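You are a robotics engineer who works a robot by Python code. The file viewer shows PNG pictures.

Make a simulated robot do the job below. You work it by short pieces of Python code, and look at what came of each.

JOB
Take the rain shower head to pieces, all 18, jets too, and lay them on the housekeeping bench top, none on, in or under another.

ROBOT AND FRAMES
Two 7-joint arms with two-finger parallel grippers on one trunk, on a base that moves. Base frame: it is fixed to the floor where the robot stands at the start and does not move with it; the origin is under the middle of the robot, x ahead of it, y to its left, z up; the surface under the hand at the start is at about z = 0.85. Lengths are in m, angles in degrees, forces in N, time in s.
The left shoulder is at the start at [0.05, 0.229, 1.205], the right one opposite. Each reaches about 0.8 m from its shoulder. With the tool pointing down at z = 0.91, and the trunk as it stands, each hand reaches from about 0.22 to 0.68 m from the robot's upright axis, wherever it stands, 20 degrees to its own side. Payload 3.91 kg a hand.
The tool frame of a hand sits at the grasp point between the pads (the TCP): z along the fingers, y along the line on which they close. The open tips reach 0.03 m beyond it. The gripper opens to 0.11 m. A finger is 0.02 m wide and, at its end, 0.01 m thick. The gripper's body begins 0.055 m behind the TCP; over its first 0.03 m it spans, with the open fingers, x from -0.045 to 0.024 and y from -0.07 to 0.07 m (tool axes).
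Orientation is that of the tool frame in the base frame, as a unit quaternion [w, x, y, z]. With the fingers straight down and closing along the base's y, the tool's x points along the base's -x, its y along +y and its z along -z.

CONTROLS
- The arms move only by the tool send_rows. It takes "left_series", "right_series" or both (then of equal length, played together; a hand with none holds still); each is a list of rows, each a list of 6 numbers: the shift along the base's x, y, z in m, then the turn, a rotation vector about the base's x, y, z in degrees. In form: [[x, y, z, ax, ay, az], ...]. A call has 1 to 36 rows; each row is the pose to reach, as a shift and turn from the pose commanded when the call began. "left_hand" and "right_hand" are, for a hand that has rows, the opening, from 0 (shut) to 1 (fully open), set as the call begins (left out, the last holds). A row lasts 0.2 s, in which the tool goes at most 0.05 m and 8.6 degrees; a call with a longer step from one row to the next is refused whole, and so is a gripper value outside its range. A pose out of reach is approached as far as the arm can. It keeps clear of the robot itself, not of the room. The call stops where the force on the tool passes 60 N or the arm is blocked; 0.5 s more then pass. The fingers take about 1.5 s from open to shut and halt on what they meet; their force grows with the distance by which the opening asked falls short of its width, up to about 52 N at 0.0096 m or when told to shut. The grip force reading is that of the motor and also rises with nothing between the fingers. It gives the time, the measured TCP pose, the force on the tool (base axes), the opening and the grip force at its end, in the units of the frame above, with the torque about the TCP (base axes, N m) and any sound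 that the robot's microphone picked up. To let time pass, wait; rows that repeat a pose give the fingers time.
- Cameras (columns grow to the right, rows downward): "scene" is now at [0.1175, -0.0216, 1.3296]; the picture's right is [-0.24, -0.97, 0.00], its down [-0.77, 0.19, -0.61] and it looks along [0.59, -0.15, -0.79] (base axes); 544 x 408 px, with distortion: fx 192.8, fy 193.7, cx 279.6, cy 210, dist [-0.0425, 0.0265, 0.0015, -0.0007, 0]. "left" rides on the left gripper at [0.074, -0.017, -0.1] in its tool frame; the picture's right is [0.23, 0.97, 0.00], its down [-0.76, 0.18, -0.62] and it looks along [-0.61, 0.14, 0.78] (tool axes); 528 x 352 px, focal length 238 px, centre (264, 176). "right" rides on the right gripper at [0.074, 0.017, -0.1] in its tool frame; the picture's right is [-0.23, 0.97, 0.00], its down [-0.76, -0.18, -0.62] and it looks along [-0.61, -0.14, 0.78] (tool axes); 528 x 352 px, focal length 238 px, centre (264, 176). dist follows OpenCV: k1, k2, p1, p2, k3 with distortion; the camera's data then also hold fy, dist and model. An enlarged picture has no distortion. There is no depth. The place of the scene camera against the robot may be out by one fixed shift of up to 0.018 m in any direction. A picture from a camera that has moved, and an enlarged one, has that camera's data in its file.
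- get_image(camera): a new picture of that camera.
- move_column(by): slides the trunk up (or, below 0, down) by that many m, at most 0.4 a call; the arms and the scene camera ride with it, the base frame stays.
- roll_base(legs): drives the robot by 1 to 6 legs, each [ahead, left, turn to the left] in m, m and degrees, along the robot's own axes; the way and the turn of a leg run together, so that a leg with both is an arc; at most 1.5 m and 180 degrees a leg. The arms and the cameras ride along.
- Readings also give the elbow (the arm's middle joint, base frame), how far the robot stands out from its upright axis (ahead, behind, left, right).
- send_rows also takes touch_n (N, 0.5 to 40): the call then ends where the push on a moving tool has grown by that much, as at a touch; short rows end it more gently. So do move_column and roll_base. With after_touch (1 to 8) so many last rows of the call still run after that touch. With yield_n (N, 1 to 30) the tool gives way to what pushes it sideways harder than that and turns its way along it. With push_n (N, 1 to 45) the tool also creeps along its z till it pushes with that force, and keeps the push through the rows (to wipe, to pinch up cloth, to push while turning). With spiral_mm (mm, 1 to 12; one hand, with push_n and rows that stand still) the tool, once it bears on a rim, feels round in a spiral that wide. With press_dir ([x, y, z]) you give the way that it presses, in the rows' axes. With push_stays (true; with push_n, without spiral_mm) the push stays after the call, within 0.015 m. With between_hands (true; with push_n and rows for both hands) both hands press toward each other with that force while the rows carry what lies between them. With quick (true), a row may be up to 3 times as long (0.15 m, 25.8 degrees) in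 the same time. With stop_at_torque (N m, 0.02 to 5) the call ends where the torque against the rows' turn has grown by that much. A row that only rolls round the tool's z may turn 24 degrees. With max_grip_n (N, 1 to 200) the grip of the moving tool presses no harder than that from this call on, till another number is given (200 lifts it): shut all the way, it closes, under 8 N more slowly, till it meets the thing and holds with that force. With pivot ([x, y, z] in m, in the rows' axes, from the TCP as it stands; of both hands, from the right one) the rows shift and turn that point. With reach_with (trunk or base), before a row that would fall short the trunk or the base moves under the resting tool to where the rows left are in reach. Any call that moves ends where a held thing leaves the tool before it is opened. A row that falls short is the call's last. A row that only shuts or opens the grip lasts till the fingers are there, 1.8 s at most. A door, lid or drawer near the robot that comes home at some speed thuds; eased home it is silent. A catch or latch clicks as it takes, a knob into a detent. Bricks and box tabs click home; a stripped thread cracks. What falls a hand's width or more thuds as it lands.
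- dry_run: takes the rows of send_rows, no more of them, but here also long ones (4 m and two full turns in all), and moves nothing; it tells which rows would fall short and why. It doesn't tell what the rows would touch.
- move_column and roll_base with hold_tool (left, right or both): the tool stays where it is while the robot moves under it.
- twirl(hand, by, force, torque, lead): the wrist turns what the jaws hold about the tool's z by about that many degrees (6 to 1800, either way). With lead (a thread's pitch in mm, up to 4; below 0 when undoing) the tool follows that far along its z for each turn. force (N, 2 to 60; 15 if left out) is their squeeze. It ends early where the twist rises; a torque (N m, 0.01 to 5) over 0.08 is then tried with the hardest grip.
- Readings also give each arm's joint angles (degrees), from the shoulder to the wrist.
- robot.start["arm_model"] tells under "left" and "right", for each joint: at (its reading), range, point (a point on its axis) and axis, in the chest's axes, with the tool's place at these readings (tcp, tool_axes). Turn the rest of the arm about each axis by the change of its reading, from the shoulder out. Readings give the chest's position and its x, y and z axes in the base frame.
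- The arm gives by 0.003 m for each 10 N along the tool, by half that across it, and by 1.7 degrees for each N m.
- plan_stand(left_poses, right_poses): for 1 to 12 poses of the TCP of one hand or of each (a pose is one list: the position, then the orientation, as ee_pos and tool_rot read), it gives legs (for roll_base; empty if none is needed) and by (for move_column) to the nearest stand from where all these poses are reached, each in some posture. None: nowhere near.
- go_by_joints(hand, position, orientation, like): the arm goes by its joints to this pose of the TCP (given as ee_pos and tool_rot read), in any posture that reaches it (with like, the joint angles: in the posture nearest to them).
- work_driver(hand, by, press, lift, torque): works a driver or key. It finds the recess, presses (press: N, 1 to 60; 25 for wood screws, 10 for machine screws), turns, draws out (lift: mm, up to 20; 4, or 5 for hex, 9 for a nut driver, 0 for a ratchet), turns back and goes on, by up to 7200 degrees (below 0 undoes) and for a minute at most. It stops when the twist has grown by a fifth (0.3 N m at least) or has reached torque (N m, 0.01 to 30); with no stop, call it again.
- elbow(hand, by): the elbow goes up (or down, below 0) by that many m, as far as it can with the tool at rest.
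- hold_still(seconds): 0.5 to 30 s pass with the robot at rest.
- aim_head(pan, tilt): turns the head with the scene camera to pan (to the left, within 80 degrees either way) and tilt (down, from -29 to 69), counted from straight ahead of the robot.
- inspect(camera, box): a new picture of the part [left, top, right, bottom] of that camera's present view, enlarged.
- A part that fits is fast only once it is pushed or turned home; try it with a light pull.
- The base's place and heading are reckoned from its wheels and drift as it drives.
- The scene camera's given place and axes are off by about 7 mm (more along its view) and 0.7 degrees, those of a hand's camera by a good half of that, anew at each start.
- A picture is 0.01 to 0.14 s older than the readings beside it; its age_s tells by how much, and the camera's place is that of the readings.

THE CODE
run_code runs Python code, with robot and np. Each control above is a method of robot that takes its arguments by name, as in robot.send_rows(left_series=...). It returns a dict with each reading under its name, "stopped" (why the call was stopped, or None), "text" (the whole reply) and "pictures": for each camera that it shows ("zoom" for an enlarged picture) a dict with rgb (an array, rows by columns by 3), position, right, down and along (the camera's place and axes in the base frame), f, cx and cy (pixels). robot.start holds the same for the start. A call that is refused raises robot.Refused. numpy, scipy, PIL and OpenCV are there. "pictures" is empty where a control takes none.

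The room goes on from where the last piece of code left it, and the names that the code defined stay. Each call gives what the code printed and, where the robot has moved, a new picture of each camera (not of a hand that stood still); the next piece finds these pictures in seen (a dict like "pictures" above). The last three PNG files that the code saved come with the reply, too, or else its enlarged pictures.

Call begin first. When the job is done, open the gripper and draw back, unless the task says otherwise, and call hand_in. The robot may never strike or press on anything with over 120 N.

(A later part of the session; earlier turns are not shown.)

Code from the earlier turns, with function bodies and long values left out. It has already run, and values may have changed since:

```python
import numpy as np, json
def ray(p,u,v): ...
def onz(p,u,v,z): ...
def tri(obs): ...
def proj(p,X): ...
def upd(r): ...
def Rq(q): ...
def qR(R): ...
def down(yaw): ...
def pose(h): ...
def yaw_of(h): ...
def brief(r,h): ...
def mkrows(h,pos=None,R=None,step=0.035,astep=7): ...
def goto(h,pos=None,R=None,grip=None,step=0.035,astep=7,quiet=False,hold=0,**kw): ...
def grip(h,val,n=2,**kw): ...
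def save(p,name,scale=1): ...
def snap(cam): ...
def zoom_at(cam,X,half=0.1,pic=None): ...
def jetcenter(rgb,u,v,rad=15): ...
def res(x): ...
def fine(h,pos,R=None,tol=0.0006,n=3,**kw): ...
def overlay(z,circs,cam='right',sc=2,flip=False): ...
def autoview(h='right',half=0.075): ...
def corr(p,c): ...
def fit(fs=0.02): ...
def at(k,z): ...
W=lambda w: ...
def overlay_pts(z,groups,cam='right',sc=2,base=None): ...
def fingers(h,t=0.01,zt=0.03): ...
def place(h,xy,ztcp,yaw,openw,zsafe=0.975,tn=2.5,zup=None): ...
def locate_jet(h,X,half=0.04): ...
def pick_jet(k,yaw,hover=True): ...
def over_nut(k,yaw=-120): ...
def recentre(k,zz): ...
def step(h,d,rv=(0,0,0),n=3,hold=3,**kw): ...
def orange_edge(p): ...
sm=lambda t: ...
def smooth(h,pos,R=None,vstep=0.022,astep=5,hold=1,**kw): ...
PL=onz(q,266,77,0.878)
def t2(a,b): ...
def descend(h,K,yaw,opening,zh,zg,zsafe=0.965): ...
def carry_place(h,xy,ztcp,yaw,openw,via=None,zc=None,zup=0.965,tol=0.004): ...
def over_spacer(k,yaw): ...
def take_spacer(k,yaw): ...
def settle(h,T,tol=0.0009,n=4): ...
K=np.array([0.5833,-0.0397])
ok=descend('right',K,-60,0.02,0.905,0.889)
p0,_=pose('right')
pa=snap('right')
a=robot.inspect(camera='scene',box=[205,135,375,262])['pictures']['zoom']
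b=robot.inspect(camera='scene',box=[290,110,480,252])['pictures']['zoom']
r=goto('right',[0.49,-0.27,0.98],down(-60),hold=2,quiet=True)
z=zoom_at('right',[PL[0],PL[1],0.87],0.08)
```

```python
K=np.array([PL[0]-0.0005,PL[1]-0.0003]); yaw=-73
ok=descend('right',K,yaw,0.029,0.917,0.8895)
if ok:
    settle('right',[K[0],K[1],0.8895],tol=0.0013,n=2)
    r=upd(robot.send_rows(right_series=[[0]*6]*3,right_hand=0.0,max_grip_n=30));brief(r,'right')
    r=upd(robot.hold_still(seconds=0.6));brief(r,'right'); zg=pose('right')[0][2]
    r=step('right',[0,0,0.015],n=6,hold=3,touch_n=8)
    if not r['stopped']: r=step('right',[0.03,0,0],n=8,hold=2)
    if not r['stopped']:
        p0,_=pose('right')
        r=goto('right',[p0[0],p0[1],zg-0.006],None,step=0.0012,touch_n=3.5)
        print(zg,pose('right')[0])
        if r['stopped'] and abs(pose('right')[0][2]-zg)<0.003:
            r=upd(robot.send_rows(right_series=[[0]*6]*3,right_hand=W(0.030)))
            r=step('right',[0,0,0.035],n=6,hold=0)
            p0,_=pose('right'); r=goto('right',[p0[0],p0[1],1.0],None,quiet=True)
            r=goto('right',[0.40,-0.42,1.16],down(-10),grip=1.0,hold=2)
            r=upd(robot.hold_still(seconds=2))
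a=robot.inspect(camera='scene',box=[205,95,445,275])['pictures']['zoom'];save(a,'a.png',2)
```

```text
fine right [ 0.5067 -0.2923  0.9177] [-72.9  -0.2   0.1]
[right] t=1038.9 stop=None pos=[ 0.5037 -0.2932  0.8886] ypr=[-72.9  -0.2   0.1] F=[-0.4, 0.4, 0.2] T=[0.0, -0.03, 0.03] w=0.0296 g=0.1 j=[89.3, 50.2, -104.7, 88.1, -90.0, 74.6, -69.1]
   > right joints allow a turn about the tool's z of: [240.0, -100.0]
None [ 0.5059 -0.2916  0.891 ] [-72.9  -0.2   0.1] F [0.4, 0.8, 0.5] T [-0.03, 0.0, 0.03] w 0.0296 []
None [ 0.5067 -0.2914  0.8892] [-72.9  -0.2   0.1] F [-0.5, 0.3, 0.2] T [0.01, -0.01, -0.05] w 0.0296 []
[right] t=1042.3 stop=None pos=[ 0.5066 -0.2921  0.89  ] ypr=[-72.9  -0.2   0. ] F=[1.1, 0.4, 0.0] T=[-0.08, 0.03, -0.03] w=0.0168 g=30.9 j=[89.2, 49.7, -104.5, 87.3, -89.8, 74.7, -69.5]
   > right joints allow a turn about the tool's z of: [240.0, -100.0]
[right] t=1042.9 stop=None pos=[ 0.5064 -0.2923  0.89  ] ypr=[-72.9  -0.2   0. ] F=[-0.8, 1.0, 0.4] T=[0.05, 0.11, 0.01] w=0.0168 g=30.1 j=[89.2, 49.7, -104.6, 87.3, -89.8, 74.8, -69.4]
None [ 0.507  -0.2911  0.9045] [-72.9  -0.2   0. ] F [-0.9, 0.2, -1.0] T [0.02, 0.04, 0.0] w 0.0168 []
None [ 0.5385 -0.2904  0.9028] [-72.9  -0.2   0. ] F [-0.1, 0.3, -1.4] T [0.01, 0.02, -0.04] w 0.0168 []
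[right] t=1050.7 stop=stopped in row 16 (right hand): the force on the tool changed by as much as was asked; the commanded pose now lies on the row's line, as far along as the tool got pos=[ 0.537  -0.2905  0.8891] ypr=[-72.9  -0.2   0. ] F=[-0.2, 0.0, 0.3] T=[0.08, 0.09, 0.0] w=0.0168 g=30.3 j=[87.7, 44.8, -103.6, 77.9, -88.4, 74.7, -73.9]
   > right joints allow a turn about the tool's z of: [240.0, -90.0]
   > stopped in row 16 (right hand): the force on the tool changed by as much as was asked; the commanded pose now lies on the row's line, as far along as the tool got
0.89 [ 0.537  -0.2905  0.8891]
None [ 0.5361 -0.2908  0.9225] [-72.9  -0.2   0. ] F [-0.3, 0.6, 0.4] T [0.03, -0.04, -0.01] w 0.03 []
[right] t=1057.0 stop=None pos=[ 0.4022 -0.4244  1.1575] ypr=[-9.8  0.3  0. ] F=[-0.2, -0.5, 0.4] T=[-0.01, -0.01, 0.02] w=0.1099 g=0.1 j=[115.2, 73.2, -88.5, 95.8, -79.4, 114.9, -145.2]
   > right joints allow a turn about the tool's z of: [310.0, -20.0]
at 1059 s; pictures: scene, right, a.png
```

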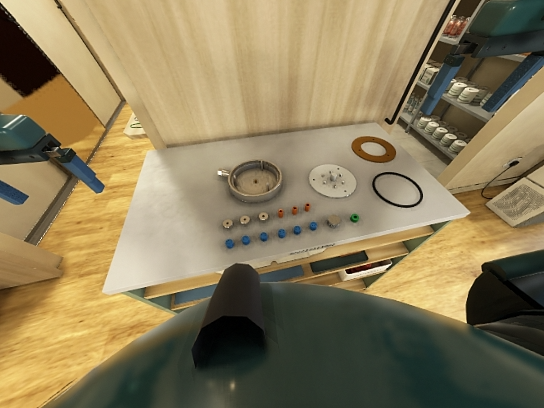

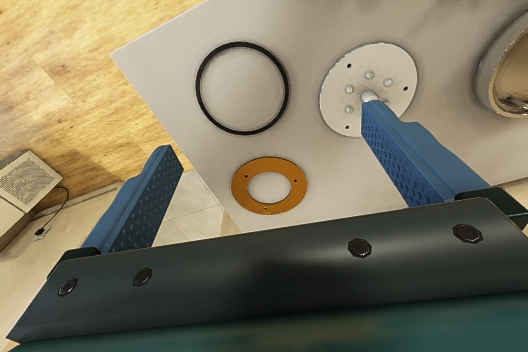

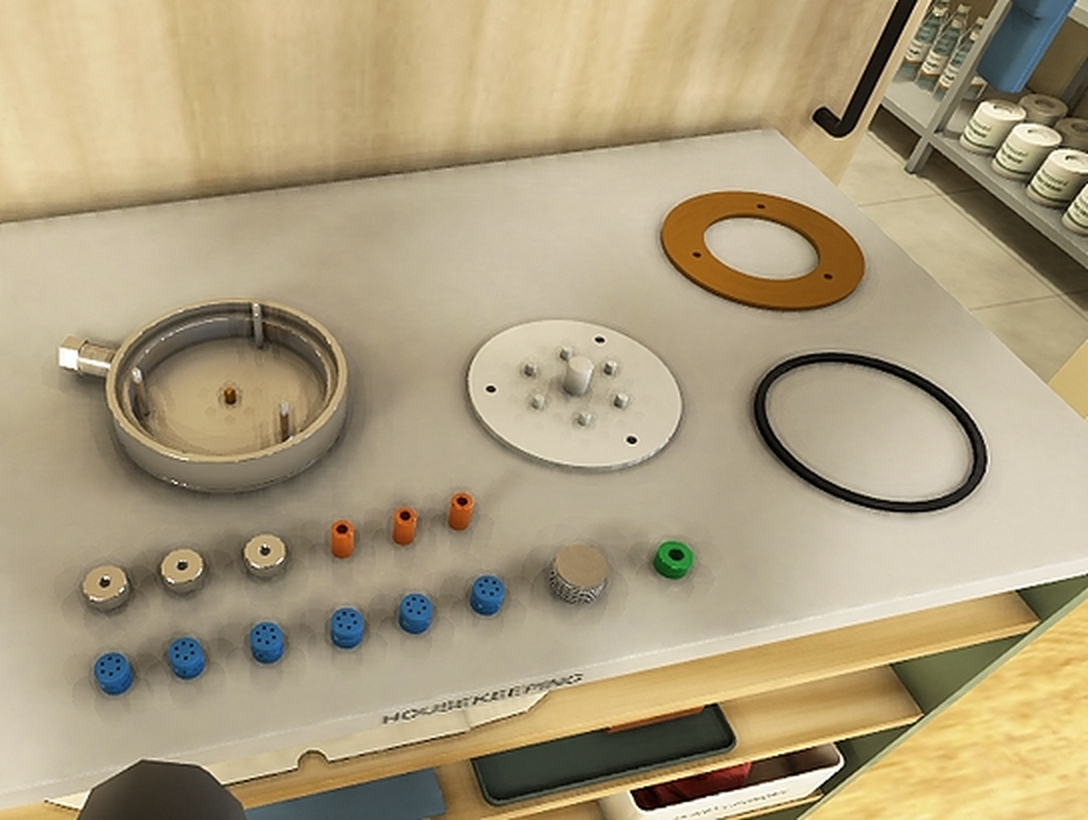

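Request:
hand_in()

```text
Handed in.
```

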